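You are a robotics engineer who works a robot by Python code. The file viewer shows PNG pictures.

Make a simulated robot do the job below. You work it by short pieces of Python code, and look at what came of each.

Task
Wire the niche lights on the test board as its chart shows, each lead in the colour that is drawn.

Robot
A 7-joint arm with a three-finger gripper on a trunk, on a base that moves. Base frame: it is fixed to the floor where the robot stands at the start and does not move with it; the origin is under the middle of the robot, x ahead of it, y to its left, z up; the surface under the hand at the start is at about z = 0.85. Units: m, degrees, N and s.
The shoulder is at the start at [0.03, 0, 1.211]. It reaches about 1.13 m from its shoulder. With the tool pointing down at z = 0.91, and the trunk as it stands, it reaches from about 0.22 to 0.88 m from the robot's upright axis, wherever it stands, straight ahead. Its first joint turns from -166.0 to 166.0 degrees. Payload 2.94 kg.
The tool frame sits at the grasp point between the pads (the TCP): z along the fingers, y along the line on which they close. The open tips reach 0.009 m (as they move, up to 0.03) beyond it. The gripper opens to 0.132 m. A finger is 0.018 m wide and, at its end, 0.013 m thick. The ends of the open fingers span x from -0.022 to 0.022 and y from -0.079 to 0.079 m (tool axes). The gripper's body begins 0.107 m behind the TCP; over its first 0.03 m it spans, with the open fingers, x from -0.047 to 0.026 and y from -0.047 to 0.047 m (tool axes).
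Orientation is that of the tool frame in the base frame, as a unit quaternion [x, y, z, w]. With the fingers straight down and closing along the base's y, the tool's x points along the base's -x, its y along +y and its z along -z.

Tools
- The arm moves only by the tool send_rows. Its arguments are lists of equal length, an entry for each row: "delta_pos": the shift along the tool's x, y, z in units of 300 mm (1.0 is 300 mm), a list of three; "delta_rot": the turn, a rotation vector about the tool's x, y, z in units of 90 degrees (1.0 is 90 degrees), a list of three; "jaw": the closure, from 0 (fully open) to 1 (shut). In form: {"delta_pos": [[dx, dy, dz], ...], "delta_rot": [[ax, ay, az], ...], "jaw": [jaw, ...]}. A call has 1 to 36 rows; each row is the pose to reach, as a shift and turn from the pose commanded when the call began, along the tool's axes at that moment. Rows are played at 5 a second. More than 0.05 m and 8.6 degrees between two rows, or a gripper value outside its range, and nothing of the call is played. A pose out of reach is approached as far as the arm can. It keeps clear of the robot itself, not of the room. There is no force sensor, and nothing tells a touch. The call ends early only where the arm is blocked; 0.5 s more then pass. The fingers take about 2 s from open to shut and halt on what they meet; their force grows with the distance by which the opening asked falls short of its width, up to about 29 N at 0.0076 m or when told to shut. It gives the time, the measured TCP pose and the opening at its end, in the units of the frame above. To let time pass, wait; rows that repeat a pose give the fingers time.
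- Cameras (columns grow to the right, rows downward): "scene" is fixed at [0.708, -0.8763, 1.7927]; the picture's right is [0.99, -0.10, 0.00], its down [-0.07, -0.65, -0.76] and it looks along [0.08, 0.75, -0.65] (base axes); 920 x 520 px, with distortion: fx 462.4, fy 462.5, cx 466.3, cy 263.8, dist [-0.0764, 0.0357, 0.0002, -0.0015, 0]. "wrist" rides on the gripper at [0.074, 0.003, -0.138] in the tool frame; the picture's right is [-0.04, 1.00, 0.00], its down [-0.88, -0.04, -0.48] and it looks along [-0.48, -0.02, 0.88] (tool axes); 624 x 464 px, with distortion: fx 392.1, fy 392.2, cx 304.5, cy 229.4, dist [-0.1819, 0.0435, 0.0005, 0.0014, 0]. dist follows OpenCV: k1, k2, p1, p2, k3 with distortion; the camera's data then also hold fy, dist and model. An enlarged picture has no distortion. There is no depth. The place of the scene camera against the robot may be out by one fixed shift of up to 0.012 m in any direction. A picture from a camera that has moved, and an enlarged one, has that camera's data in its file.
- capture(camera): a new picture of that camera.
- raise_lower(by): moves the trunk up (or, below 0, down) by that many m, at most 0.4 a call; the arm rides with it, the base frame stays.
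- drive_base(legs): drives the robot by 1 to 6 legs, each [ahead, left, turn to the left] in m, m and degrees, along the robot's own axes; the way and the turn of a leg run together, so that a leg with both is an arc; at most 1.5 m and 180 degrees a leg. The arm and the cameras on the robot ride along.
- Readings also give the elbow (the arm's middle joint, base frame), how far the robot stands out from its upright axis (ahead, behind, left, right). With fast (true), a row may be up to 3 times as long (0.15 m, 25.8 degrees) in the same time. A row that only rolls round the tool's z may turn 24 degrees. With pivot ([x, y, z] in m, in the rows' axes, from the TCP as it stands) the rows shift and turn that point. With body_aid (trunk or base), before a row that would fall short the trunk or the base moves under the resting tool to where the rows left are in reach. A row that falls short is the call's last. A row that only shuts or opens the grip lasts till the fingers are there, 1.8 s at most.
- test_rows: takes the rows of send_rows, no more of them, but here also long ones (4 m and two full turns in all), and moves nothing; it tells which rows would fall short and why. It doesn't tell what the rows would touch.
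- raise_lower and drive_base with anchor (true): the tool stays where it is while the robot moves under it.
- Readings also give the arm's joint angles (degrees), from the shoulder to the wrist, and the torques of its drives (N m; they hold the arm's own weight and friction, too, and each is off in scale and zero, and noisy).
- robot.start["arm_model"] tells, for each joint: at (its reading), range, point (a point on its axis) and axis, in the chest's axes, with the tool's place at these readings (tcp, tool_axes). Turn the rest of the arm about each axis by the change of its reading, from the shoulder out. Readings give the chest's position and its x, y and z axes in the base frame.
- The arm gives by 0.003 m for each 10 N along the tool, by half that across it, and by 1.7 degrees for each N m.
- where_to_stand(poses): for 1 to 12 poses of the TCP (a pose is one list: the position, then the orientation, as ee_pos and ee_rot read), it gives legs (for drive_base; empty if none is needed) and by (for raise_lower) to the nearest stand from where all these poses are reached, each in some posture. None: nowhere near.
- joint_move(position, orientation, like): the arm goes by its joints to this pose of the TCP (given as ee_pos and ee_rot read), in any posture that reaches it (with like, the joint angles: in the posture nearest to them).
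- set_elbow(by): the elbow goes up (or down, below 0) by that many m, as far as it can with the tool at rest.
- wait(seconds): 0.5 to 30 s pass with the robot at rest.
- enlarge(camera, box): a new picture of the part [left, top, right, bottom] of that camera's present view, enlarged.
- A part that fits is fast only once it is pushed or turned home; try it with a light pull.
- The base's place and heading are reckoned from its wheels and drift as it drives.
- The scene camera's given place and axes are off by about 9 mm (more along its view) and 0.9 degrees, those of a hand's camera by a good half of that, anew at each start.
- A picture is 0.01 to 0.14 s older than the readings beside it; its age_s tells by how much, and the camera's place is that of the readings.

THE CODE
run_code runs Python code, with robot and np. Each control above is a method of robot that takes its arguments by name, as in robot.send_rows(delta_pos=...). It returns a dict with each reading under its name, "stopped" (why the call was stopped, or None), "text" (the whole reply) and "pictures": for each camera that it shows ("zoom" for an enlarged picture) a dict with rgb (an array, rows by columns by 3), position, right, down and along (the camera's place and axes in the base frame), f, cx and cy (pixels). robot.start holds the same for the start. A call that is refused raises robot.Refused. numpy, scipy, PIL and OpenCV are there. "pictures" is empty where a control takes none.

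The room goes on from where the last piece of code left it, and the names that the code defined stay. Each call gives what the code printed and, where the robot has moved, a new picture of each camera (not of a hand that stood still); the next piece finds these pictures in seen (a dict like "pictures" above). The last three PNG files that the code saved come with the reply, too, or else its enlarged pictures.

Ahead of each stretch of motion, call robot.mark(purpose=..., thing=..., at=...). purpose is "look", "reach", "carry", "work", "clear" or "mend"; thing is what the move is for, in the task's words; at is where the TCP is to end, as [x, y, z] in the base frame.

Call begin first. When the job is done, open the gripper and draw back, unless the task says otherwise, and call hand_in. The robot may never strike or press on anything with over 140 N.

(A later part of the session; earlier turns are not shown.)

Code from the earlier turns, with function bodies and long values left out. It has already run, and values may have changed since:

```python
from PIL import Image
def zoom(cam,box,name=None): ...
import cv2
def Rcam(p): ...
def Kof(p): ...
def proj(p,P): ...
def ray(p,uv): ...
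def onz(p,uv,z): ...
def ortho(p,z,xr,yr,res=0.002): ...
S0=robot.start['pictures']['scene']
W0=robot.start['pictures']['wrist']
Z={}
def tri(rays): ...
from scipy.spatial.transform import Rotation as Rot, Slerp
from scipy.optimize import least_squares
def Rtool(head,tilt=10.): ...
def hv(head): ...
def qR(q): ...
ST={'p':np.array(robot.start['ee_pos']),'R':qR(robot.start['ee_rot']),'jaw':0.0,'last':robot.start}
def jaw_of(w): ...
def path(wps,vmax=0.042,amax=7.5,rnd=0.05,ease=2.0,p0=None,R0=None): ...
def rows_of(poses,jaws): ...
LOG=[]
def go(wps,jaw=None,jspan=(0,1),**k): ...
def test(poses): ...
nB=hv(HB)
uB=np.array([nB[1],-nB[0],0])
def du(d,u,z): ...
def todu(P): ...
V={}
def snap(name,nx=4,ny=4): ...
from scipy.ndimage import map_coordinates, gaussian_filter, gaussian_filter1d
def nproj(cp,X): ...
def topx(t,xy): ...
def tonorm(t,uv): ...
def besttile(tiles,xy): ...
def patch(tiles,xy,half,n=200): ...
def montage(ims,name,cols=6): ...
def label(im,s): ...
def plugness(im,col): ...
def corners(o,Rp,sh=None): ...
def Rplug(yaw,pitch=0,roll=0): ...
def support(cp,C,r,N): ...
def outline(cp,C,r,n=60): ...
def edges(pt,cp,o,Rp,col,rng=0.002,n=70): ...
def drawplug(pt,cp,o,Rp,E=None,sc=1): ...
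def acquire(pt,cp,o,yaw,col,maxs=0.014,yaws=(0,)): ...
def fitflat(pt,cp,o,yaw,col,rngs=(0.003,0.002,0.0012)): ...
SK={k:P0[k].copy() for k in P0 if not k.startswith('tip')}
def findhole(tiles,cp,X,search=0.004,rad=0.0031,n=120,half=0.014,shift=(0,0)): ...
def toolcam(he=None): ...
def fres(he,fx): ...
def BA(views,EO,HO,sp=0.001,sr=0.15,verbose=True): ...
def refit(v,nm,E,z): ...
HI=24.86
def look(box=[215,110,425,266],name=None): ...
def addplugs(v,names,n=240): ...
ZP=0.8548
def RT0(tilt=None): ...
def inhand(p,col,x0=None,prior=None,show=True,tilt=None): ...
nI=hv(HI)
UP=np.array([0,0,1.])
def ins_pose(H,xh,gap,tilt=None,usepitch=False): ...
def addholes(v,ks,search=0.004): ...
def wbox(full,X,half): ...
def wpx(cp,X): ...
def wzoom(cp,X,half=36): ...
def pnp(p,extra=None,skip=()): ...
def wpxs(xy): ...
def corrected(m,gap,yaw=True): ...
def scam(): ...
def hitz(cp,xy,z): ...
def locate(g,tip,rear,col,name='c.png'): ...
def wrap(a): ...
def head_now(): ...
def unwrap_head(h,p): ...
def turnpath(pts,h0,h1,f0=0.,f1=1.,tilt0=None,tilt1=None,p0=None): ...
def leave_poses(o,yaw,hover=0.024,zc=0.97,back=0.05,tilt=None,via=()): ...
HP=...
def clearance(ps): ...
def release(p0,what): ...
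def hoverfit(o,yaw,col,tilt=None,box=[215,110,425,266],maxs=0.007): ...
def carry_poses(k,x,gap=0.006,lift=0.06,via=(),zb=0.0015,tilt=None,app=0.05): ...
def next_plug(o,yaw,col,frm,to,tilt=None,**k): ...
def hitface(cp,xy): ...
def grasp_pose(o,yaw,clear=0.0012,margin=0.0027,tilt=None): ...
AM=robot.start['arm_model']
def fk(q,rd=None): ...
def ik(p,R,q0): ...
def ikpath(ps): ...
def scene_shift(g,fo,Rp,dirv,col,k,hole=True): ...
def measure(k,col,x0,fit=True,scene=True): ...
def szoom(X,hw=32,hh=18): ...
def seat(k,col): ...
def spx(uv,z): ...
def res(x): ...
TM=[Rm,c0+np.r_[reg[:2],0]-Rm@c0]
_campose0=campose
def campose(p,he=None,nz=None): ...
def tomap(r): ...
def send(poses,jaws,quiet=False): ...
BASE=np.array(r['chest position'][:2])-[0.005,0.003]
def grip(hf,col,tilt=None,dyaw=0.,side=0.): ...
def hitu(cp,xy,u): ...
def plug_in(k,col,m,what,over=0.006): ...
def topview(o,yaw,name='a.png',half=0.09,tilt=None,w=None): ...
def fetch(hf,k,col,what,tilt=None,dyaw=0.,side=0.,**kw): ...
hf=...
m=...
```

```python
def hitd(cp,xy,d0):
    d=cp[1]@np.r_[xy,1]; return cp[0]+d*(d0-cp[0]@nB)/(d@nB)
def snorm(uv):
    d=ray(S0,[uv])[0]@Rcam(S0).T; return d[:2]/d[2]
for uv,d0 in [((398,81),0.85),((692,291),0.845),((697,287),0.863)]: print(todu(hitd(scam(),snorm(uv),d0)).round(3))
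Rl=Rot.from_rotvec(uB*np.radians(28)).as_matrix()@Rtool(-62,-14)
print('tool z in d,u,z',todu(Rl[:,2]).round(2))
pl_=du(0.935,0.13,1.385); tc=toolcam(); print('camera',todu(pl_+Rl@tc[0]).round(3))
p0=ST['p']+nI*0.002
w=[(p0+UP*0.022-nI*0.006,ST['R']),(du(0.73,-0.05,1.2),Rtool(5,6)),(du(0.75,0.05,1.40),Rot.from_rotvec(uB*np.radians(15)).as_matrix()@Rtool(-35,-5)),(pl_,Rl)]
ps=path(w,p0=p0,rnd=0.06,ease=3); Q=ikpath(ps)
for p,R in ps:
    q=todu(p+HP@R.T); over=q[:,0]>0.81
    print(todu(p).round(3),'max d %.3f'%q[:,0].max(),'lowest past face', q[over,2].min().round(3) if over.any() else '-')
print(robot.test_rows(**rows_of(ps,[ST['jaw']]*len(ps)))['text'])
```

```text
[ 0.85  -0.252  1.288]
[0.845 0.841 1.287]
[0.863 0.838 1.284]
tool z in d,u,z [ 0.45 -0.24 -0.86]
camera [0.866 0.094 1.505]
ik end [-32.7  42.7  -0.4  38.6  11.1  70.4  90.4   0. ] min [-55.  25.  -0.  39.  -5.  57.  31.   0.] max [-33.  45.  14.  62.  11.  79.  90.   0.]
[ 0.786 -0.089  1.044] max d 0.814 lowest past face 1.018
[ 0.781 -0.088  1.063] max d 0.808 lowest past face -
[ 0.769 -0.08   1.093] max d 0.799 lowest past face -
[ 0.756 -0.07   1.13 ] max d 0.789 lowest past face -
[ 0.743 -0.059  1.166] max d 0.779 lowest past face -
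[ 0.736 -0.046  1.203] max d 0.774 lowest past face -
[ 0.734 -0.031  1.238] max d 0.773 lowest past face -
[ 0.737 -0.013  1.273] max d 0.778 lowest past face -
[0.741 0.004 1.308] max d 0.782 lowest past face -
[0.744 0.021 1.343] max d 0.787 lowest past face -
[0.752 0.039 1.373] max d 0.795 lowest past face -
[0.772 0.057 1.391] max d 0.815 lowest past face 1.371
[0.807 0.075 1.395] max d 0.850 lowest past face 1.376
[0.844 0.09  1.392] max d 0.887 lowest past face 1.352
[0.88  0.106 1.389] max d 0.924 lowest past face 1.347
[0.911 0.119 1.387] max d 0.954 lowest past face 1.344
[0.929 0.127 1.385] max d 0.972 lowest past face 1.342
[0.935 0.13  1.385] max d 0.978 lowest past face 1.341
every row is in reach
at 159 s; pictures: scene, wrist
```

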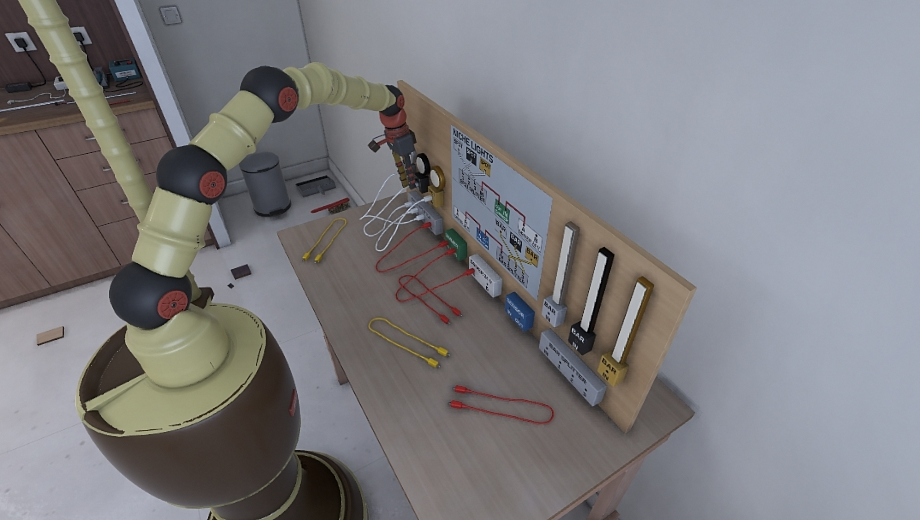

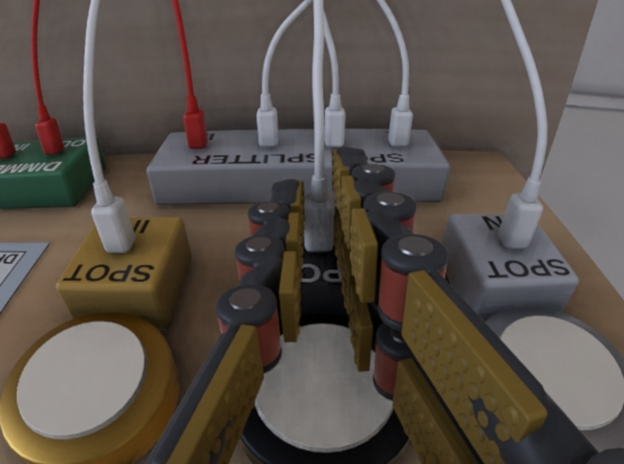

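```python
release(p0,'white lead in the black SPOT')
robot.mark(purpose='look',thing='the missing third yellow lead, behind the test board',at=pl_.tolist())
r=send(ps,[ST['jaw']]*len(ps))
montage([seat('spK','w')],'b.png')
```

```text
t 160.0 n 2 pos [0.6742, 0.416, 1.0389] err mm [-0.9 -0.1  1.4] deg [0.05 0.04 0.01] w 0.0302 q [-55.4, 44.4, 14.2, 57.1, -5.0, 56.2, 30.9] stop None
t 164.1 n 18 pos [0.9031, 0.2808, 1.3868] err mm [1.7 0.3 1.8] deg [0.09 0.29 0.17] w 0.0302 q [-33.0, 41.8, 0.4, 38.6, 11.1, 70.5, 90.6] stop None
spK gap mm 0.26 side,up [-0.09 -0.13] ypr [-0.2  0.2  4.2]
at 164 s; pictures: scene, wrist, b.png
```

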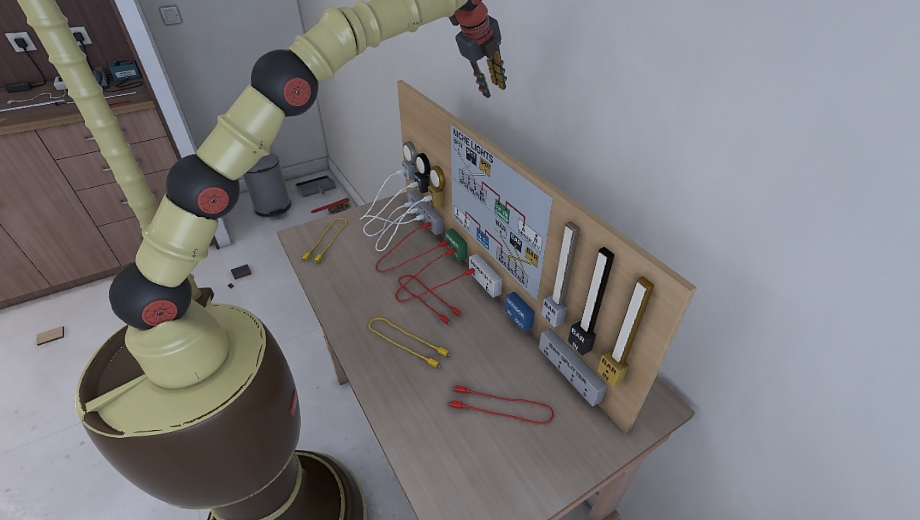

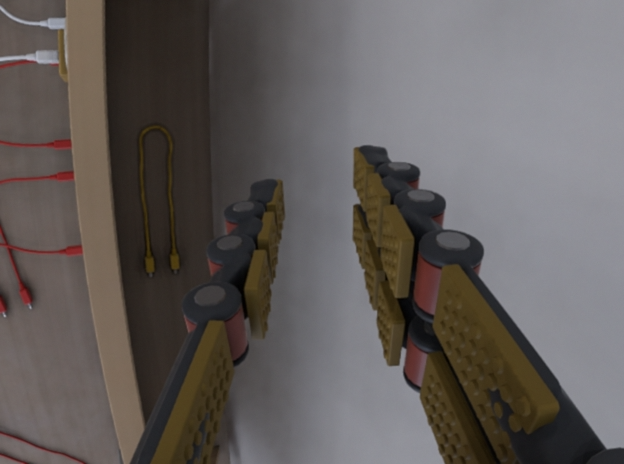

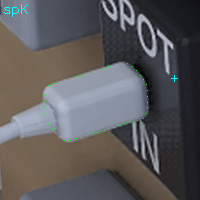

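```python
snap('v6'); cp6=campose(V['v6']['full']); print('cam',todu(cp6[0]).round(3))
g=look([60,100,260,300]); Z['gap']=g
Image.fromarray(np.clip((g['rgb']/255.)**0.55*255,0,255).astype(np.uint8)).save('a.png'); print(g['f'],g['cx'],g['cy'])
def ortho_du(tiles,cp,z,dr,ur,res=0.001,gam=0.55):
    ds=np.arange(dr[1],dr[0],-res); us=np.arange(ur[0],ur[1],res); D,U=np.meshgrid(ds,us,indexing='ij'); X=D[...,None]*nB+U[...,None]*uB+UP*z
    xy,zz=nproj(cp,X.reshape(-1,3)); out=np.zeros(D.shape+(3,),np.uint8); bm=np.zeros(D.shape)
    for t in tiles:
        uv=topx(t,xy).astype(np.float32).reshape(D.shape+(2,)); h,w=t['rgb'].shape[:2]; m=np.minimum(np.minimum(uv[...,0],w-1-uv[...,0]),np.minimum(uv[...,1],h-1-uv[...,1])); m[zz.reshape(D.shape)<=0]=-1
        s=m>bm; out[s]=cv2.remap(t['rgb'],uv[...,0],uv[...,1],cv2.INTER_LINEAR)[s]; bm[s]=m[s]
    return np.clip((out/255.)**gam*255,0,255).astype(np.uint8)
im=ortho_du(V['v6']['tiles'],cp6,0.8486,(0.75,1.10),(-0.2,0.9))
for d_ in np.arange(0.8,1.1,0.05): cv2.putText(im,'%.2f'%d_,(0,int((1.10-d_)*1000)+4),0,0.4,(0,255,255),1); cv2.line(im,(35,int(round((1.10-d_)*1000))),(60,int(round((1.10-d_)*1000))),(0,255,255),1)
for u_ in np.arange(-0.1,0.9,0.1): cv2.putText(im,'%.1f'%u_,(int((u_+0.2)*1000)-10,12),0,0.4,(0,255,255),1)
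Image.fromarray(im).save('b.png')
Z['fl']=zoom('scene',[200,130,420,300],'c.png')
```

```text
snap v6 24.7 s None [0.8202 0.2919 1.5194]
cam [0.867 0.096 1.505]
816.2 640.7 298.5
at 164 s; pictures: a.png, b.png, c.png
```

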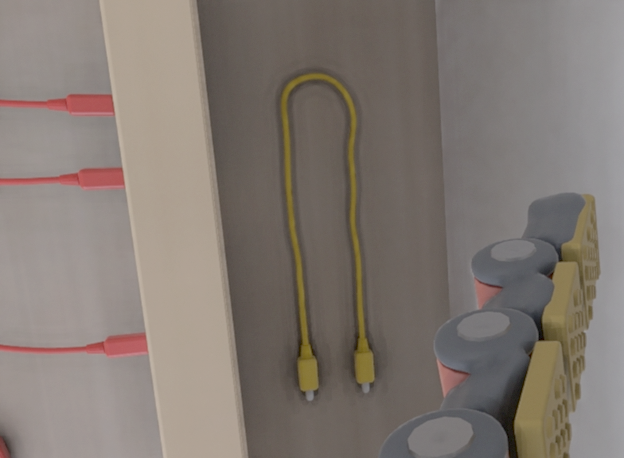

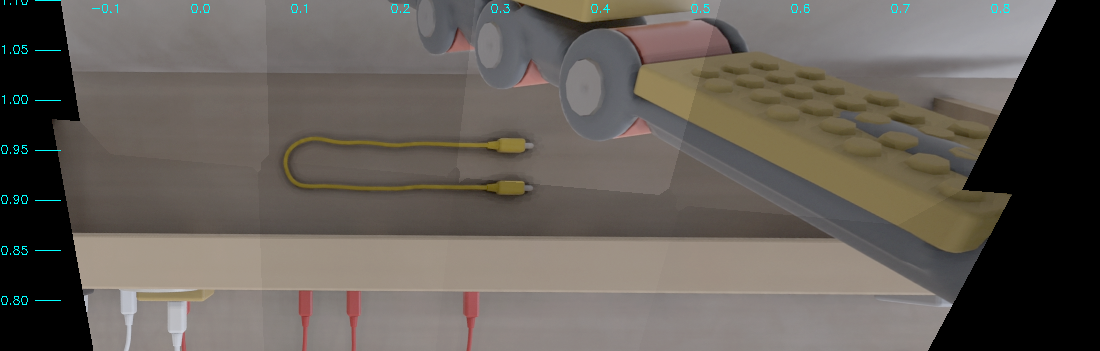

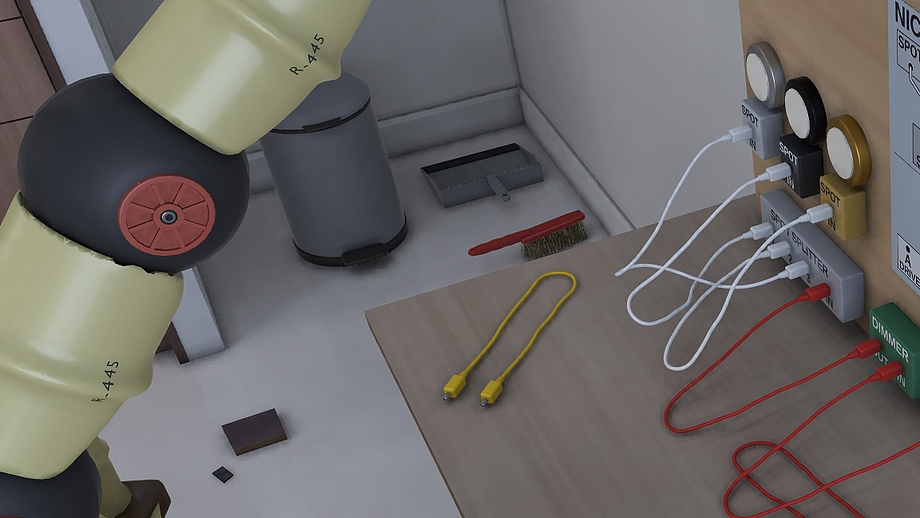

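```python
cs=scam(); g=Z['fl']
for nm,uv,z in [('skirt bottom a',(610,236),0),('skirt bottom corner',(526,124),0),('brush head',(588,238),0),('brush handle',(470,255),0),('dustpan',(440,208),0),('dustpan r',(545,178),0),('bin front',(370,268),0),('cabinet side',(224,352),0),('block',(255,448),0),('small',(222,480),0)]:
    print(nm,todu(hitz(cs,tonorm(g,uv),z)).round(3))
print('wood block',todu(spx([[50,342]],0)).round(3))
def floormap(tiles,cp,name=None):
    im=ortho_du(tiles,cp,0.0,(-0.8,1.3),(-2.0,2.6),res=0.004,gam=0.8)
    for d_ in np.arange(-0.5,1.3,0.5): cv2.putText(im,'d%.1f'%d_,(0,int((1.3-d_)/0.004)+4),0,0.4,(0,255,255),1)
    for u_ in np.arange(-1.5,2.6,0.5): cv2.putText(im,'u%.1f'%u_,(int((u_+2)/0.004)-10,12),0,0.4,(0,255,255),1)
    cv2.rectangle(im,(int((-0.305+2)/0.004),int((1.3-1.027)/0.004)),(int((0.9+2)/0.004),int((1.3-0.375)/0.004)),(0,255,0),1)
    return im
a=floormap(V['v1']['tiles'],_campose0(V['v1']['full'])); b=floormap(V['v2']['tiles'],_campose0(V['v2']['full']))
Image.fromarray(a).save('a.png'); Image.fromarray(b).save('b.png')
t=V['v1']['tiles']; xy=np.array([-0.72,0.42]); Image.fromarray(np.clip(patch(t,xy,0.35,600)['rgb']*1.3,0,255).astype(np.uint8)[::-1,::-1]).save('c.png')
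```

```text
skirt bottom a [ 1.046 -1.579  0.   ]
skirt bottom corner [ 1.054 -2.187  0.   ]
brush head [ 0.999 -1.598  0.   ]
brush handle [ 0.744 -1.67   0.   ]
dustpan [ 0.744 -1.901  0.   ]
dustpan r [ 1.005 -1.903  0.   ]
bin front [ 0.537 -1.735  0.   ]
cabinet side [ 0.199 -1.584 -0.   ]
block [ 0.193 -1.241  0.   ]
small [ 0.122 -1.181  0.   ]
wood block [[-0.75  -1.243  0.   ]]
at 164 s; pictures: a.png, b.png, c.png
```

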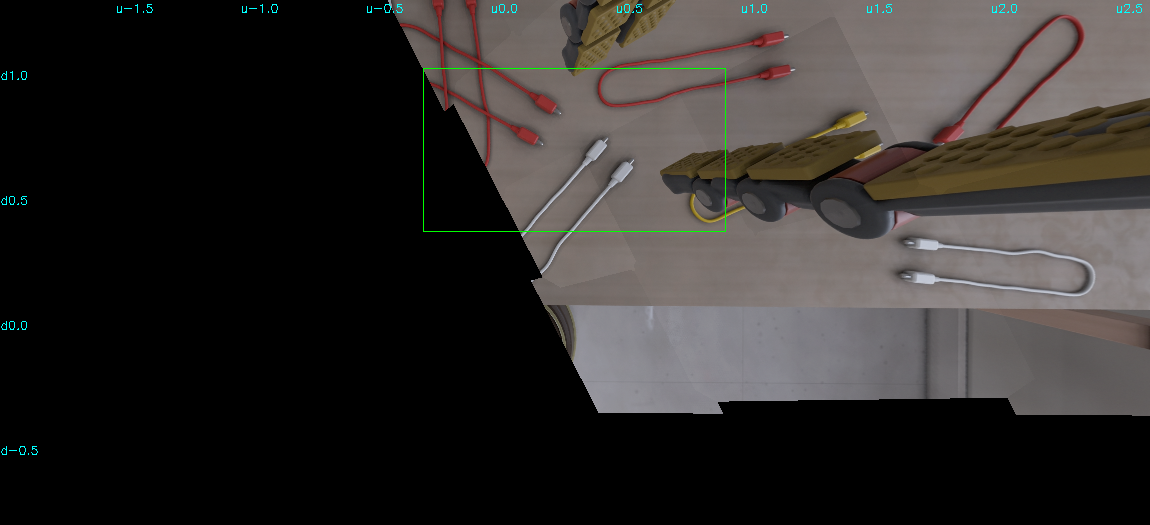

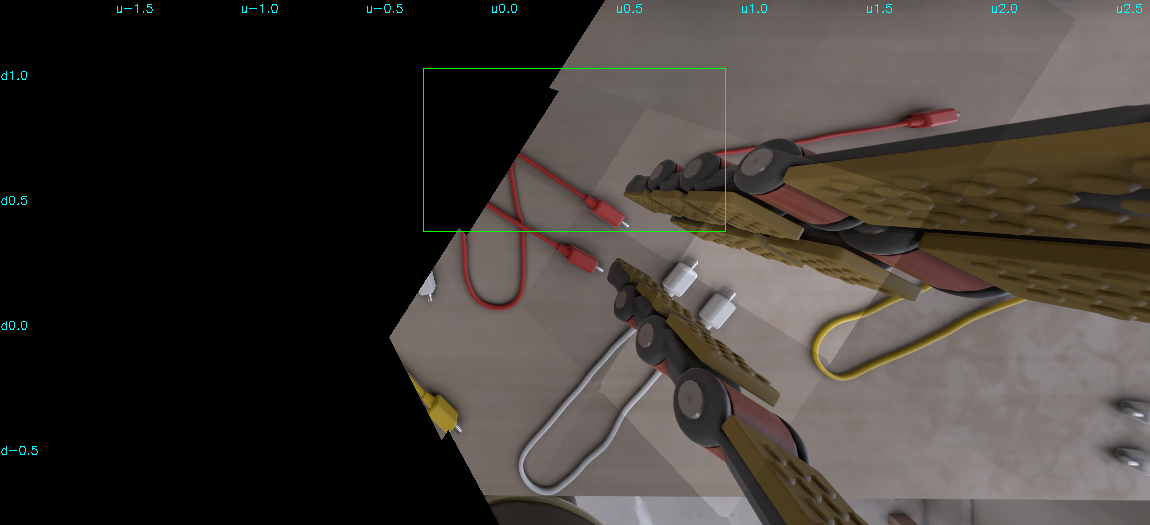

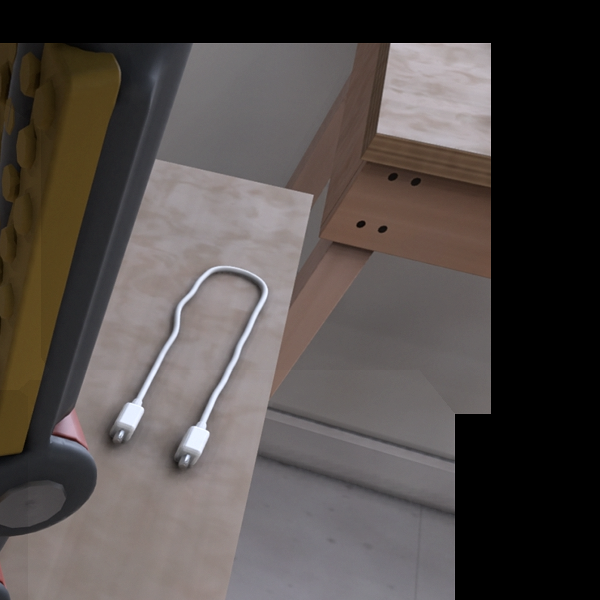

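```python
def skel(q,chest,C=np.eye(3)):
    T=np.eye(4); pts=[]; axs=[]
    for a0,pt,ax,qq in zip(AM['at'],AM['point'],AM['axis'],q):
        ax=np.array(ax)/np.linalg.norm(ax); pts.append(T[:3,:3]@pt+T[:3,3]); axs.append(T[:3,:3]@ax)
        R=Rot.from_rotvec(ax*np.radians(qq-a0)).as_matrix(); M=np.eye(4); M[:3,:3]=R; M[:3,3]=np.array(pt)-R@np.array(pt); T=T@M
    return np.array(chest)+np.array(pts)@C.T, np.array(axs)@C.T, np.array(chest)+C@(T[:3,:3]@AM['tcp']+T[:3,3]), C@T[:3,:3]@np.array(AM['tool_axes']).T
def armview(rd,pic,name):
    P,A,tcp,Rt=skel(rd['joint angles'],rd['chest position'],np.array(rd['chest axes']).T); cs=scam()
    # strip along the forearm, in metres across
    s=np.arange(-0.07,0.50,0.0005); w=np.arange(-0.11,0.11,0.0005); mid=P[5]-A[4]*0.2; n=np.cross(A[4],mid-cs[0]); n/=np.linalg.norm(n)
    X=P[5]-s[None,:,None]*A[4]+w[:,None,None]*n; xy,z=nproj(cs,X.reshape(-1,3))
    if 'dist' in pic:
        r2=(xy**2).sum(1,keepdims=True); xy=xy*(1+pic['dist'][0]*r2+pic['dist'][1]*r2**2)
    uv=topx(pic,xy).astype(np.float32).reshape(len(w),len(s),2); im=cv2.remap(pic['rgb'],uv[...,0],uv[...,1],cv2.INTER_CUBIC)
    for k in (-0.06,-0.04,0,0.04,0.06): im[int((k+0.11)/0.0005),::4]=(255,0,0)
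    for k in np.arange(0,0.5,0.1): im[::4,int((k+0.07)/0.0005)]=(0,0,255)
    return im
Snow=robot.capture(camera='scene')['pictures']['scene']
im1=armview(ST['last'],Snow,None); im2=armview(robot.start,S0,None)
r4=[l for l in LOG if abs(l[2]['time']-74.2)<0.05]
Image.fromarray(np.vstack([im1,im2])).save('a.png')
print(ST['last']['stands out'],ST['last']['elbow'],skel(ST['last']['joint angles'],ST['last']['chest position'],np.array(ST['last']['chest axes']).T)[0].round(3))
```

```text
[0.774, 0.28, 0.555, 0.27] [0.4756, -0.0465, 1.5179] [[ 0.205 -0.233  1.033]
 [ 0.205 -0.233  1.211]
 [ 0.33  -0.15   1.377]
 [ 0.482 -0.051  1.514]
 [ 0.586  0.017  1.576]
 [ 0.817  0.169  1.62 ]
 [ 0.838  0.198  1.559]]
at 164 s; pictures: a.png
```

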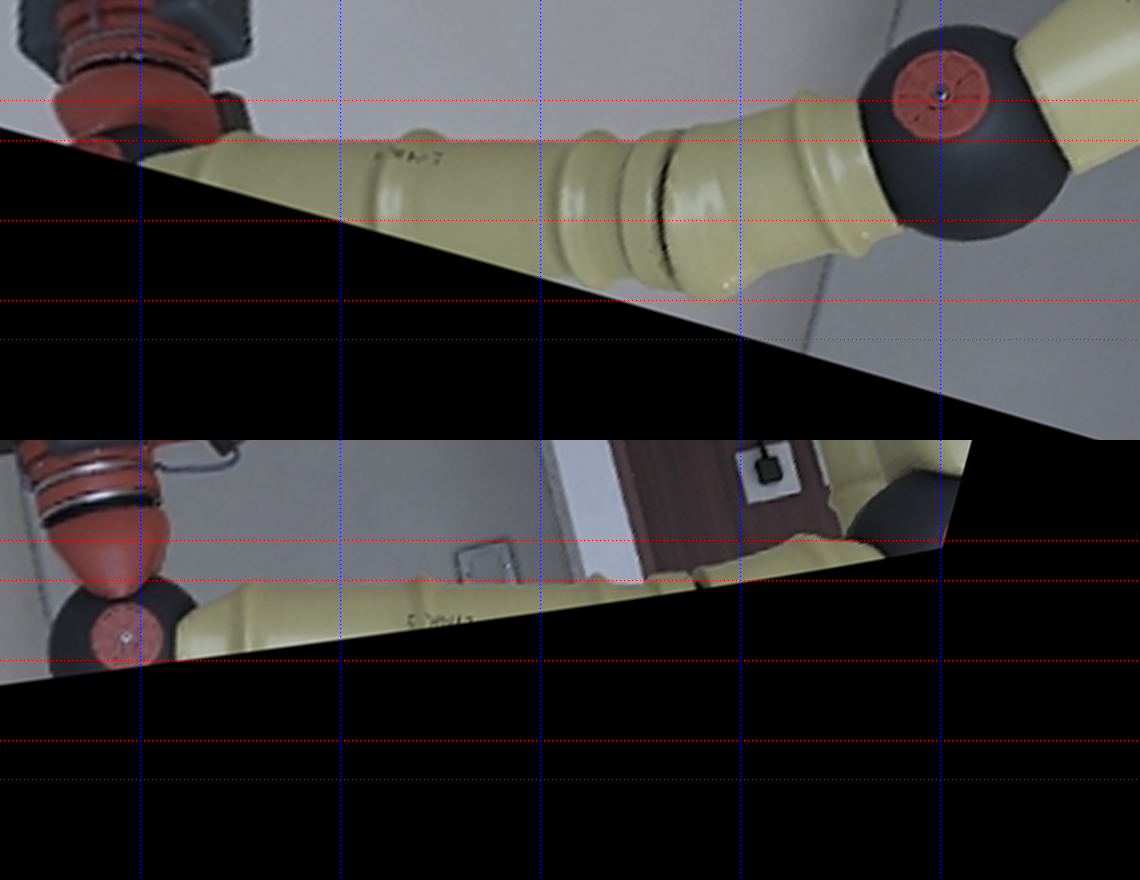

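```python
def ik2(p,R,chest,C,q0,q3=None):
    q0=np.array(q0,float)
    def res(q):
        _,_,a,B=skel(q,chest,C); return np.r_[(a-p)*1e3,Rot.from_matrix(B.T@R).as_rotvec(degrees=True)*3,(q-q0)*0.002,(q[2]-(0.3*q[3]+0.12*q[1]-1 if q3 is None else q3))*0.1]
    s=least_squares(res,q0); return s.x,np.abs(s.fun[:6]).max()
def body_spheres(q,chest,C):
    P,A,tcp,Rt=skel(q,chest,C); S=[]
    for s in np.linspace(0.03,0.28,14): S.append((P[5]-A[4]*s,0.042))
    e=P[5]-A[4]*0.28
    for t in np.linspace(0,1,6): S.append((e+(P[3]-e)*t,0.046+0.012*t))
    for t in np.linspace(0,1,6): S.append((P[3]+(P[2]-P[3])*t,0.062)); S.append((P[2]+(P[1]-P[2])*t,0.07))
    S.append((P[5],0.045))
    for t in (0.04,0.07,0.10): S.append((P[5]+Rt[:,2]*t,0.036))
    S+=[(tcp+Rt@h,0.) for h in HP[:-12]]
    return np.array([s[0] for s in S]),np.array([s[1] for s in S]),np.degrees(np.arcsin(-A[4][2]))
WALL=1.043
def gapclear(q,chest,C):
    X,rr,pitch=body_spheres(q,chest,C); D=todu(X); D[:,0]+=0.0069*D[:,1]
    lo=np.array([0.81,-0.255,0.8]); hi=np.array([0.867,0.842,1.288]); db=np.linalg.norm(np.maximum(0,np.maximum(lo-D,D-hi)),axis=1)-rr
    return db.min(),(WALL-D[:,0]-rr).min(),pitch
def Rgap(tilt,roll,head=-65.): return Rot.from_rotvec(uB*np.radians(roll)).as_matrix()@Rtool(head,tilt)
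print('roll sign: tool z',todu(Rgap(0,5)[:,2]).round(2))
for bd_,bu in [(0.74,-0.59),(0.72,-0.59),(0.70,-0.59),(0.74,-0.62)]:
  for zt in (1.476,):
    for tilt,roll in [(0,0),(4,0),(4,-2),(4,-4)]:
        R=Rgap(tilt,roll); tip=du(0.959,0.125,0.8495); p=tip-R[:,2]*0.030
        ch=du(bd_,bu,zt); q,e=ik2(p,R,ch,np.eye(3),[48,60,18,50,0,35,17]); print(bd_,bu,tilt,roll,q.round(0),round(e,1),np.round(gapclear(q,ch,np.eye(3)),3))
```

```text
roll sign: tool z [ 0.09 -0.   -1.  ]
0.74 -0.59 0 0 [49. 79. 21. 40. -0. 40. 16.] 0.0 [ 0.017  0.036 50.239]
0.74 -0.59 4 0 [49. 76. 22. 46. -2. 32. 18.] 0.0 [ 0.02   0.036 54.021]
0.74 -0.59 4 -2 [48. 77. 22. 45. -6. 33. 22.] 0.0 [ 0.028  0.028 53.486]
0.74 -0.59 4 -4 [47. 77. 22. 44. -9. 35. 25.] 0.0 [ 0.036  0.018 52.916]
0.72 -0.59 0 0 [48. 80. 20. 38. -0. 41. 17.] 0.0 [ 0.012  0.036 49.088]
0.72 -0.59 4 0 [47. 77. 22. 44. -3. 33. 20.] 0.0 [ 0.017  0.036 52.964]
0.72 -0.59 4 -2 [47. 78. 21. 43. -6. 35. 23.] 0.0 [ 0.024  0.028 52.363]
0.72 -0.59 4 -4 [46. 78. 21. 42. -9. 36. 26.] 0.0 [ 0.031  0.018 51.723]
0.7 -0.59 0 0 [46. 82. 20. 36. -0. 42. 19.] 0.0 [ 0.007  0.036 47.78 ]
0.7 -0.59 4 0 [46. 78. 21. 42. -3. 34. 21.] 0.0 [ 0.012  0.036 51.778]
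0.7 -0.59 4 -2 [45. 79. 21. 41. -6. 36. 25.] 0.0 [ 0.019  0.028 51.105]
0.7 -0.59 4 -4 [44. 80. 21. 40. -9. 38. 27.] 0.0 [ 0.026  0.018 50.387]
0.74 -0.62 0 0 [50. 85. 18. 30. -0. 46. 15.] 0.0 [ 0.01   0.036 43.692]
0.74 -0.62 4 0 [49. 81. 20. 37. -2. 38. 17.] 0.0 [ 0.015  0.036 48.383]
0.74 -0.62 4 -2 [49. 82. 20. 36. -5. 39. 20.] 0.0 [ 0.023  0.028 47.766]
0.74 -0.62 4 -4 [48. 82. 19. 35. -8. 41. 23.] 0.0 [ 0.029  0.018 47.095]
at 164 s; pictures: none, as the robot has not moved
```

```python
robot.mark(purpose='reach',thing='third yellow lead behind the test board',at=du(0.959,0.125,0.88).tolist())
b0=todu(np.r_[BASE,0]); pt_=du(b0[0]+0.13,b0[1]+0.47,1.40)
ps=path([(du(0.72,0.30,1.40),Rgap(0,8,-62)),(du(0.50,0.62,1.40),Rgap(2.5,0,-62)),(pt_,Rgap(2.5,0,-62))],rnd=0.12,ease=3,vmax=0.046); Q=ikpath(ps)
r=send(ps,[ST['jaw']]*len(ps))
def legs_to(pts,b,hd):
    out=[]; cur=np.array(b[:2]); c,s=np.cos(np.radians(hd)),np.sin(np.radians(hd))
    for d_,u_ in pts:
        n=du(d_,u_,0)[:2]; v=n-cur; out.append([float(c*v[0]+s*v[1]),float(-s*v[0]+c*v[1]),0.0]); cur=n
    return out
legs=legs_to([(0.04,-0.42),(0.22,-0.66),(0.66,-0.66)],BASE,0.15); print(np.round(legs,3))
before=dict(ST); rb=robot.drive_base(legs=legs); print(rb['text'])
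```

```text
ik end [52.9 -4.6  9.8 88.5 -0.2 83.9  9.4  0. ] min [-33.  -6.   1.  39.  -2.  71.   9.   0.] max [53. 42. 10. 90. 11. 86. 91.  0.]
t 170.2 n 25 pos [0.4919, -0.6079, 1.4023] err mm [ 1.5 -1.8  2.3] deg [0.12 0.16 0.12] w 0.0302 q [52.2, -5.5, 11.1, 87.4, -0.4, 84.6, 10.0] stop None
[[-0.314  0.634  0.   ]
 [ 0.061  0.294  0.   ]
 [ 0.399  0.186  0.   ]]
time: 179.9
ee_pos: [0.6423, 0.5181, 1.4015]
ee_rot: [0.508, 0.861, -0.01, 0.016]
gripper_width: 0.0302
joint angles: [52.1, -5.5, 11.1, 87.3, -0.4, 84.7, 10.0]
joint torques: [0.4, -16.81, -16.74, -12.97, 0.19, -0.12, 0.03]
elbow: [0.3705, 0.8532, 1.6503]
trunk travel left (down, up): [-0.275, 0.265]
robot x, y, heading: [0.3154, 0.881, 1.2]
stands out: [0.371, 0.302, 0.272, 0.42]
chest position: [0.3177, 0.8811, 1.211]
chest axes: [[0.9998, 0.0197, -0.0026], [-0.0197, 0.9998, 0.0011], [0.0026, -0.0011, 1.0]]
at 180 s; pictures: scene, wrist
```

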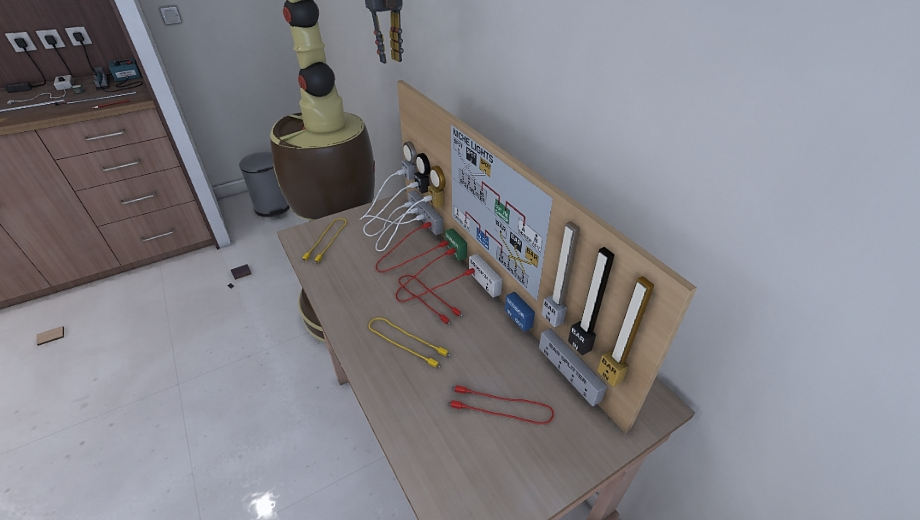

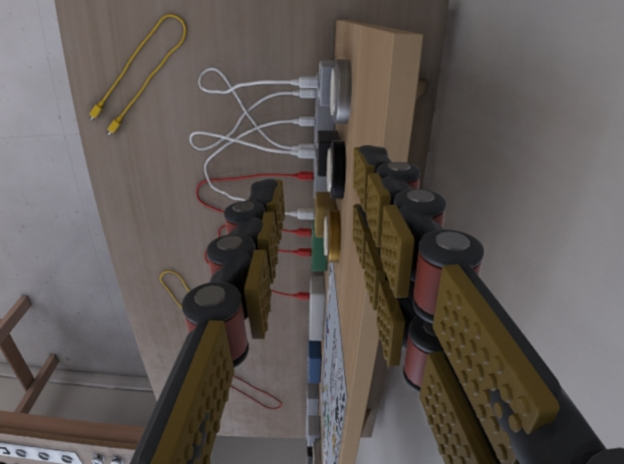

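```python
Z['t']=zoom('scene',[285,205,365,275],'b.png')
Y1=[]
for tip,rear in [((303,261),(309,252)),((315,263),(322,254))]:
    Y1.append(locate(Z['t'],topx(Z['t'],snorm(tip)),topx(Z['t'],snorm(rear)),'y',None))
def wnorm(uv):
    d=ray(W0,[uv])[0]@Rcam(W0).T; return d[:2]/d[2]
def register(name,pts,plugs,holes=(),update=True):
    """pts: rough (X, wrist px); plugs: (o,yaw,col)"""
    full=V[name]['full']; T=V[name]['tiles']; sg=np.r_[0.05,0.05,0.001,np.radians([0.12,0.12,3])]
    x=least_squares(lambda x:np.r_[np.concatenate([(nproj(campose(full,nz=x),X)[0][0]-wnorm(uv))/0.004 for X,uv in pts]+[[]]),x/sg],np.zeros(6),x_scale=1e-3).x
    print('rough',(x[:3]*1e3).round(1),np.degrees(x[3:]).round(2)); cp=campose(full,nz=x); ims=[];eob=[];hob=[]
    for k in holes:
        xy,rad,e,im=findhole(T,cp,SK[k],search=0.006,n=150,half=0.016); hob.append((k,xy)); ims.append(label(im,k+' %.1f'%(rad*2e3)))
    for o_,y_,col in plugs:
        xy,z=nproj(cp,o_-hv(y_)*0.012); pt=patch(T,xy[0],0.032/z[0],150); o2,y2=acquire(pt,cp,o_,y_,col,maxs=0.008); o2,y2,E,e=fitflat(pt,cp,o2,y2,col); print(((o2-o_)*1e3).round(1),round(y2-y_,1),round(e,2))
        eob.append((o_,y_,E)); ims.append(drawplug(pt,cp,o2,Rplug(y2),E))
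    montage(ims,'a.png',8)
    def res(x):
        c=campose(full,nz=x); out=[(nproj(c,SK[k])[0][0]-xy)/0.0005 for k,xy in hob]
        for o_,y_,E in eob:
            C,r_=corners(o_,Rplug(y_)); out.append(((E[0]*E[1]).sum(1)-support(c,C,r_,E[1]))/0.004)
        return np.r_[np.concatenate(out),x/sg]
    s=least_squares(res,x,x_scale=1e-3,loss='soft_l1'); print('fine',(s.x[:3]*1e3).round(1),np.degrees(s.x[3:]).round(2),np.sqrt(np.mean(s.fun**2)).round(2))
    return s.x
snap('v7')
reg=register('v7',[(Y1[0][0]-hv(Y1[0][1])*0.013,(95,113)),(Y1[1][0]-hv(Y1[1][1])*0.013,(113,127)),(SK['A']-nI*0.013,(303,297)),(SK['spS']-nI*0.013,(308,82))],
  [(Y1[0][0],Y1[0][1],'y'),(Y1[1][0],Y1[1][1],'y'),(SK['A'],HI,'r'),(SK['dI'],HI,'r'),(SK['dO'],HI,'r'),(SK['spG'],HI,'w'),(SK['spS'],HI,'w')])
g=look([380,10,480,130]); Image.fromarray(np.clip((g['rgb']/255.)**0.6*255,0,255).astype(np.uint8)).save('c.png')
```

```text
scene plug [0.3314 0.2762 0.8548] du [ 0.417 -0.109  0.855] yaw -109.6 e 0.06
scene plug [0.3711 0.2623 0.8548] du [ 0.447 -0.079  0.855] yaw -109.0 e 0.06
snap v7 22.3 s None [0.6065 0.5894 1.5372]
rough [ 1.9 10.2 -0.2] [ 0.04 -0.01 -0.9 ]
[1.1 3.8 0. ] 0.8 0.05
[0.7 3.6 0. ] -0.6 0.04
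[-0.3  0.5  0. ] -0.7 0.06
[0.2 0.4 0. ] -1.8 0.08
[-0.3  1.1  0. ] -0.7 0.34
[-0.7  0.8  0. ] 0.0 0.12
[1.8 1.5 0. ] -1.2 0.21
fine [1.2 8.8 0.1] [ 0.01  0.09 -0.61] 0.14
at 180 s; pictures: b.png, a.png, c.png
```

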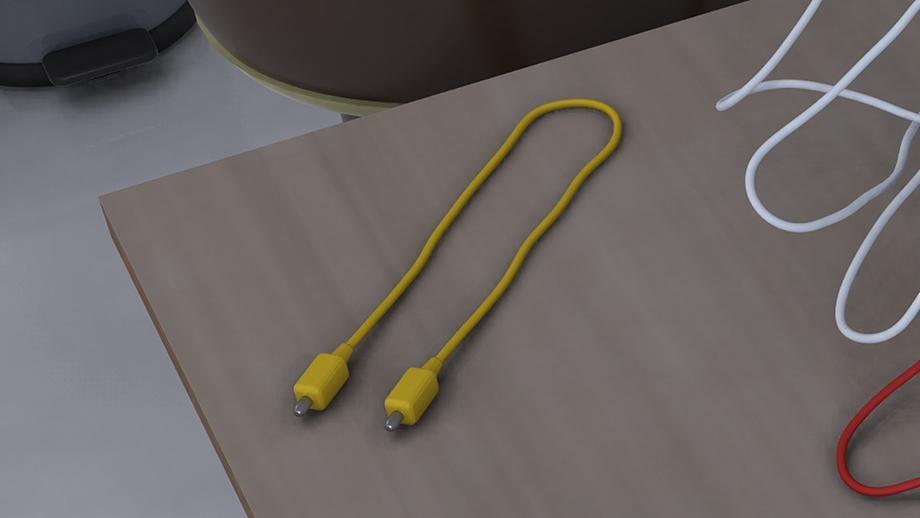

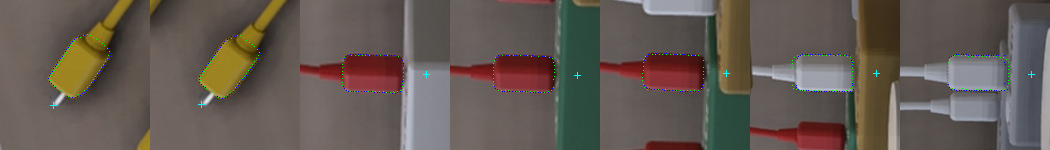

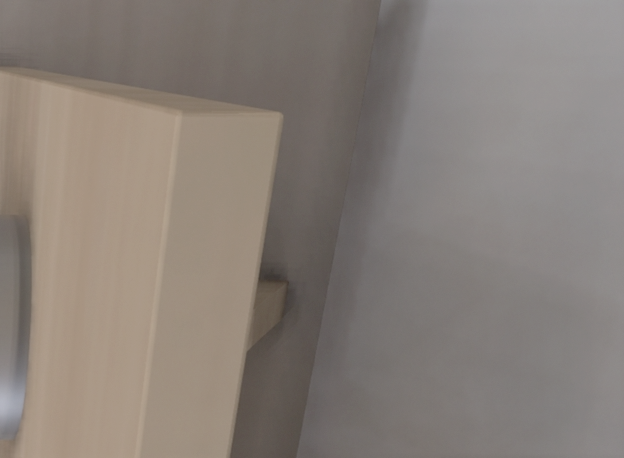

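```python
def apply_reg(name,reg,rb,dz=0.002):
    global BASE
    full=V[name]['full']; c0=campose(full)[0]; Rm=Rot.from_rotvec([0,0,reg[5]]).as_matrix()
    t=c0+np.r_[reg[:2],0]-Rm@c0; TM[1]=Rm@TM[1]+t; TM[0]=Rm@TM[0]
    resync(rb,full,dz)
def resync(rb,full=None,dz=0.002):
    global BASE,BH
    full=robot.capture(camera='wrist')['pictures']['wrist'] if full is None else full
    r=tomap(dict(rb)); ST['last']=r; tc=toolcam(); o,R=campose(full); Rt=R@tc[1].T; pt_=o-Rt@tc[0]
    dy=Rot.from_matrix(Rt@ST['R'].T).as_rotvec(degrees=True); ST['R']=Rot.from_euler('z',dy[2],degrees=True).as_matrix()@ST['R']
    ST['p']=0.5*(pt_+r['ee_pos'])-UP*dz
    b=r['robot x, y, heading']; BASE=(TM[0]@np.r_[b[:2],0]+TM[1])[:2]; BH=b[2]+np.degrees(np.arctan2(TM[0][1,0],TM[0][0,0]))
    print('tcp',todu(ST['p']).round(4),'turn',dy.round(2),'base du',todu(np.r_[BASE,0]).round(3),'heading %.2f'%BH,'chest',todu(r['chest position']).round(3),'q',r['joint angles'])
def chest():
    r=ST['last']; return np.array(r['chest position']),TM[0]@np.array(r['chest axes']).T
apply_reg('v7',reg,rb)
rb=robot.raise_lower(by=0.26,anchor=True); print(rb['stopped'],rb['trunk travel left (down, up)'],rb['stands out']); resync(rb)
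```

```text
tcp [ 0.8063 -0.1952  1.3999] turn [0.17 0.17 0.4 ] base du [ 0.671 -0.664  0.   ] heading 0.47 chest [ 0.673 -0.663  1.211] q [52.1, -5.5, 11.1, 87.3, -0.4, 84.7, 10.0]
None [-0.535, 0.005] [0.378, 0.302, 0.271, 0.427]
tcp [ 0.8047 -0.195   1.399 ] turn [ 0.25  0.18 -0.08] base du [ 0.671 -0.664  0.   ] heading 0.47 chest [ 0.675 -0.662  1.464] q [52.1, -2.9, 22.1, 107.9, -0.5, 50.7, 10.3]
at 185 s; pictures: scene, wrist
```

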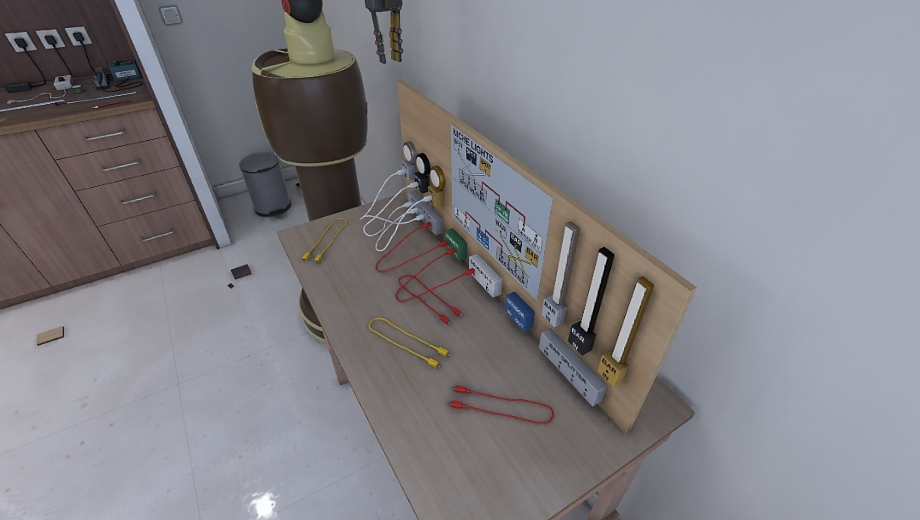

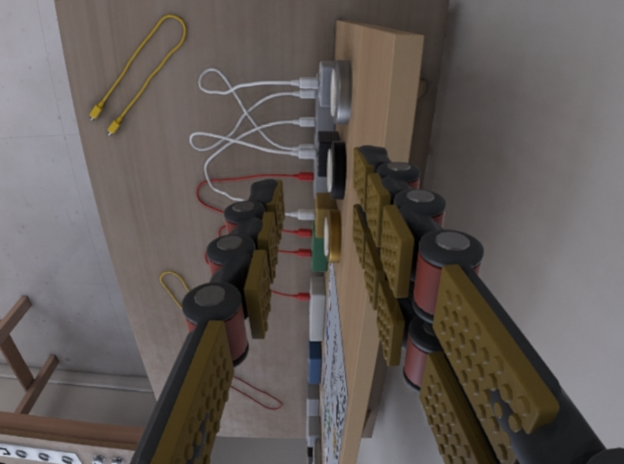

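```python
rb=robot.drive_base(legs=legs_to([(0.732,-0.593)],BASE,BH)); print(rb['stopped'],rb['stands out']); resync(rb)
snap('v8')
reg=register('v8',[],[(Y1[0][0],Y1[0][1],'y'),(Y1[1][0],Y1[1][1],'y'),(SK['A'],HI,'r'),(SK['dO'],HI,'r'),(SK['spG'],HI,'w')])
```

```text
None [0.381, 0.287, 0.27, 0.429]
tcp [ 0.8675 -0.1233  1.3991] turn [0.22 0.34 0.03] base du [ 0.733 -0.593  0.   ] heading 0.17 chest [ 0.735 -0.59   1.465] q [52.0, -2.8, 22.0, 107.7, -0.5, 50.8, 10.4]
snap v8 25.3 s None [0.6936 0.5512 1.5359]
rough [0. 0. 0.] [0. 0. 0.]
[-0.5  0.7  0. ] 0.6 0.03
[-0.8  0.8  0. ] -0.3 0.03
[-1.9 -1.3  0. ] 0.0 0.24
[10.9 -9.   0. ] 1.1 0.0
[-0.5 -0.4  0. ] -3.6 0.17
fine [ 1.5 -0.4  0.4] [0.04 0.07 0.1 ] 0.36
at 187 s; pictures: scene, wrist, a.png
```

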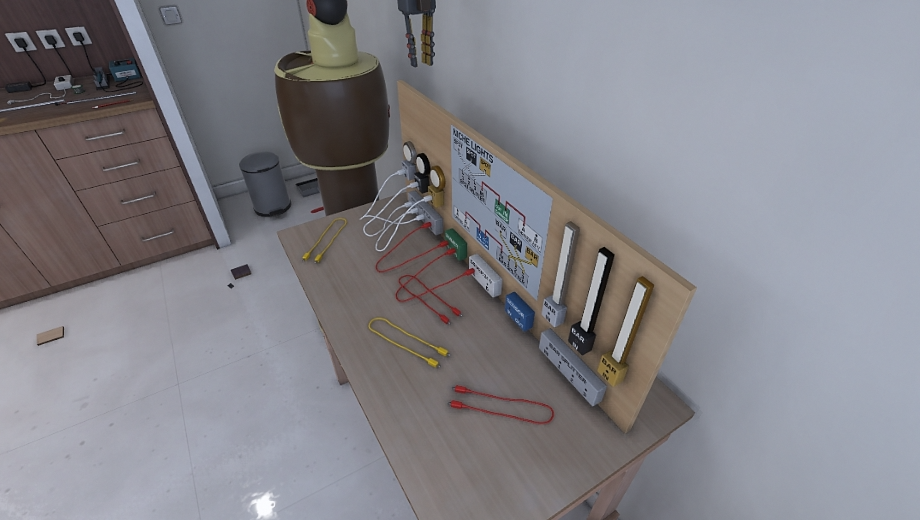

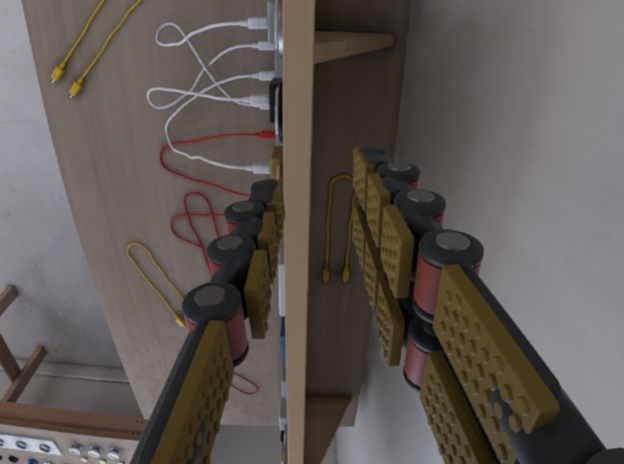

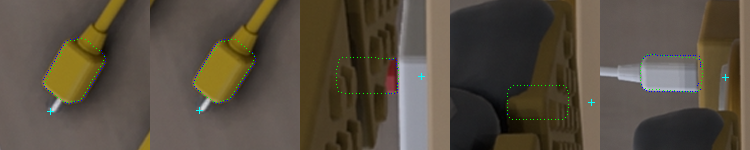

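```python
RG=Rgap(2.5,-1.5,-65.2)
def gap_check(ps):
    ch,C=chest(); q=ST['last']['joint angles']; out=[]
    for p,R in ps:
        q,e=ik2(p,R,ch,C,q); out.append(np.r_[todu(p),q[1:4],e,np.array(gapclear(q,ch,C))*[1e3,1e3,1]])
    return np.array(out)
tipg=du(0.958,0.125,0.8495); pgG=tipg-RG[:,2]*0.030
mid=pgG+UP*0.19-uB*0.02
ps=path([(du(0.955,0.02,1.40),RG),(mid,RG)],rnd=0.06,ease=3,vmax=0.036)
ps2=path([(pgG,RG)],p0=mid,R0=RG,vmax=0.03)
print(gap_check(ps+ps2).round(2))
t=robot.test_rows(**rows_of(ps+ps2,[ST['jaw']]*len(ps+ps2)))['text']; print(t)
ck=gap_check(ps); assert ck[:,7].min()>15 and ck[:,8].min()>15 and 'every row' in t
r=send(ps,[ST['jaw']]*len(ps)); print(r['elbow'],r['trunk travel left (down, up)'],gapclear(r['joint angles'],*chest()))
```

```text
[[  0.87  -0.12   1.4   -6.    29.16 102.95   0.    80.22 124.85  36.3 ]
 [  0.88  -0.1    1.4   -3.7   28.72 100.53   0.    80.4  115.32  35.73]
 [  0.9   -0.08   1.4    0.13  27.93  96.38   0.    80.7   99.29  34.62]
 [  0.91  -0.05   1.4    4.75  26.92  91.16   0.    82.43  80.09  33.01]
 [  0.93  -0.02   1.4    9.49  25.85  85.69   0.    87.07  61.02  31.21]
 [  0.95   0.01   1.39  14.58  25.    80.84   0.    83.88  44.07  30.6 ]
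 [  0.95   0.03   1.36  18.84  24.78  78.38   0.    69.83  36.1   32.18]
 [  0.96   0.04   1.32  22.02  24.99  77.82   0.    58.69  34.92  35.01]
 [  0.96   0.05   1.29  25.26  25.18  77.16   0.    56.31  34.47  37.77]
 [  0.96   0.06   1.26  28.7   25.29  76.14   0.    56.76  34.02  40.31]
 [  0.96   0.06   1.22  32.33  25.31  74.77   0.    57.21  33.57  42.6 ]
 [  0.96   0.07   1.19  36.15  25.25  73.04   0.    47.29  33.12  44.62]
 [  0.96   0.08   1.15  40.14  25.1   70.95   0.    47.17  32.67  46.37]
 [  0.96   0.09   1.12  44.3   24.86  68.47   0.    47.62  32.22  47.82]
 [  0.96   0.1    1.09  47.9   24.58  66.11   0.    47.99  31.84  48.78]
 [  0.96   0.1    1.08  50.12  24.38  64.56   0.    48.22  31.62  49.25]
 [  0.96   0.1    1.07  50.86  24.31  64.02   0.    48.29  31.54  49.38]
 [  0.96   0.1    1.06  51.65  24.27  63.56   0.    48.3   31.54  49.66]
 [  0.96   0.11   1.04  54.04  24.11  62.1    0.    48.31  31.52  50.44]
 [  0.96   0.11   1.02  57.34  23.86  59.92   0.    48.33  31.5   51.3 ]
 [  0.96   0.11   0.99  60.78  23.53  57.45   0.    47.43  31.49  51.95]
 [  0.96   0.12   0.96  64.37  23.13  54.69   0.    41.8   31.47  52.37]
 [  0.96   0.12   0.93  68.13  22.65  51.58   0.    35.78  31.45  52.55]
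 [  0.96   0.12   0.91  72.1   22.07  48.08   0.    29.64  31.43  52.44]
 [  0.96   0.12   0.89  75.24  21.57  45.15   0.    24.98  31.41  52.14]
 [  0.96   0.12   0.88  76.32  21.39  44.1    0.    23.35  31.41  52.  ]]
every row is in reach
t 190.7 n 17 pos [0.9089, 0.3152, 1.0706] err mm [-2.8  0.8  1.1] deg [0.23 0.2  0.01] w 0.0302 q [48.4, 50.2, 23.7, 65.6, -3.4, 38.6, 19.7] stop None
[0.6989, 0.5552, 1.6297] [-0.53, 0.01] (np.float64(0.04289343985545979), np.float64(0.03714197752490049), np.float64(49.79224102682529))
at 191 s; pictures: scene, wrist
```

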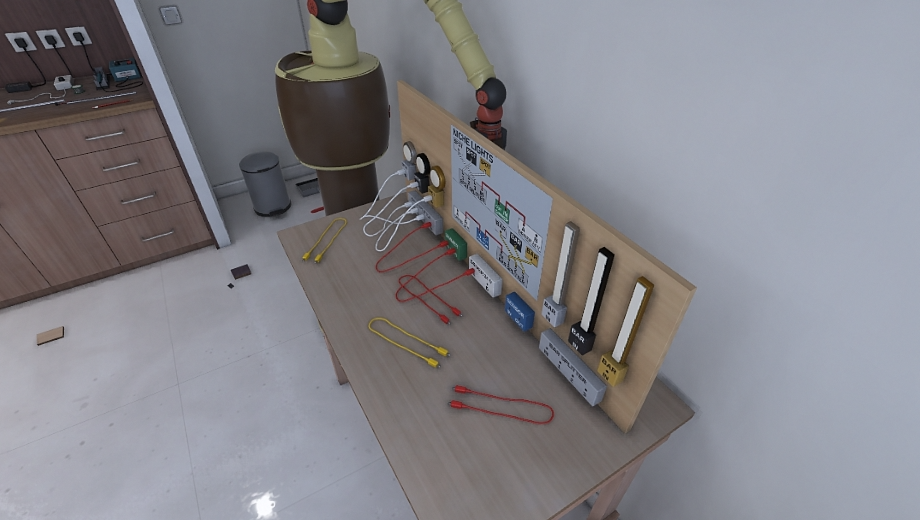

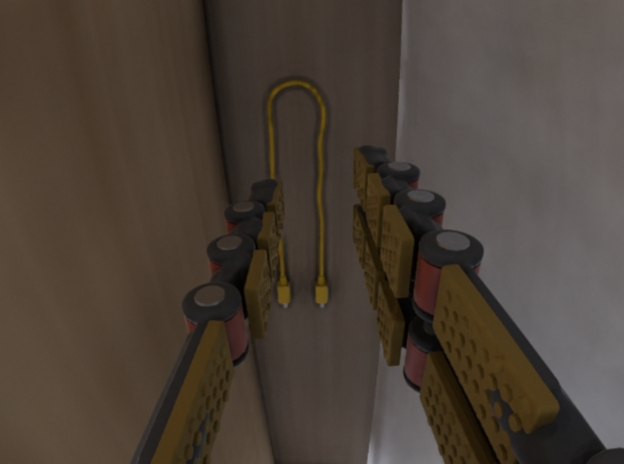

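```python
def gapview(boxes,name='a.png'):
    T=[look(b) for b in boxes]; cp=campose(T[0]); im=ortho_du(T,cp,0.8508,(0.85,1.05),(0.03,0.37),res=0.0004,gam=0.6)
    Y=gaussian_filter(plugness(im,'y'),1.5); out=[]
    for u_ in np.arange(0.10,0.171,0.01):
        c=Y[int((1.05-0.975)/0.0004):int((1.05-0.94)/0.0004),int((u_-0.03)/0.0004)]; w=np.clip(c-0.5*(c.max()+np.median(c)),0,None); out.append((u_,0.975-0.0004*(w@np.arange(len(c)))/w.sum(),(w>0).sum()*0.4))
    print(np.round(out,4).tolist()); Image.fromarray(im).save(name); return cp,T,np.array(out)
cp,T,cab=gapview([[235,65,365,165],[235,150,365,250],[235,230,365,330]])
for d_ in (0.912,0.954):
    o=du(d_,0.325,ZP); xy,z=nproj(cp,o-uB*0.012); pt=patch(T,xy[0],0.03/z[0],200); o2,y2=acquire(pt,cp,o,-65,'y',maxs=0.008); o2,y2,E,e=fitflat(pt,cp,o2,y2,'y')
    c6=cp6; xy,z=nproj(c6,o-uB*0.012); p6=patch(V['v6']['tiles'],xy[0],0.03/z[0],140); o6,y6=acquire(p6,c6,o,-65,'y',maxs=0.008); o6,y6,E,e6=fitflat(p6,c6,o6,y6,'y')
    print(todu(o2).round(4),round(y2,1),round(e,2),todu(o6).round(4),round(y6,1),round(e6,2))
```

```text
[[0.1, 0.9575, 4.0], [0.11, 0.9601, 3.6], [0.12, 0.96, 4.0], [0.13, 0.9579, 3.6], [0.14, 0.9565, 3.6], [0.15, 0.9563, 4.0], [0.16, 0.9565, 3.6], [0.17, 0.9562, 3.6]]
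[0.9111 0.3198 0.8548] -65.4 0.07 [0.9121 0.3206 0.8548] -65.6 0.06
[0.953  0.3204 0.8548] -65.6 0.04 [0.9542 0.3212 0.8548] -65.0 0.09
at 191 s; pictures: a.png
```

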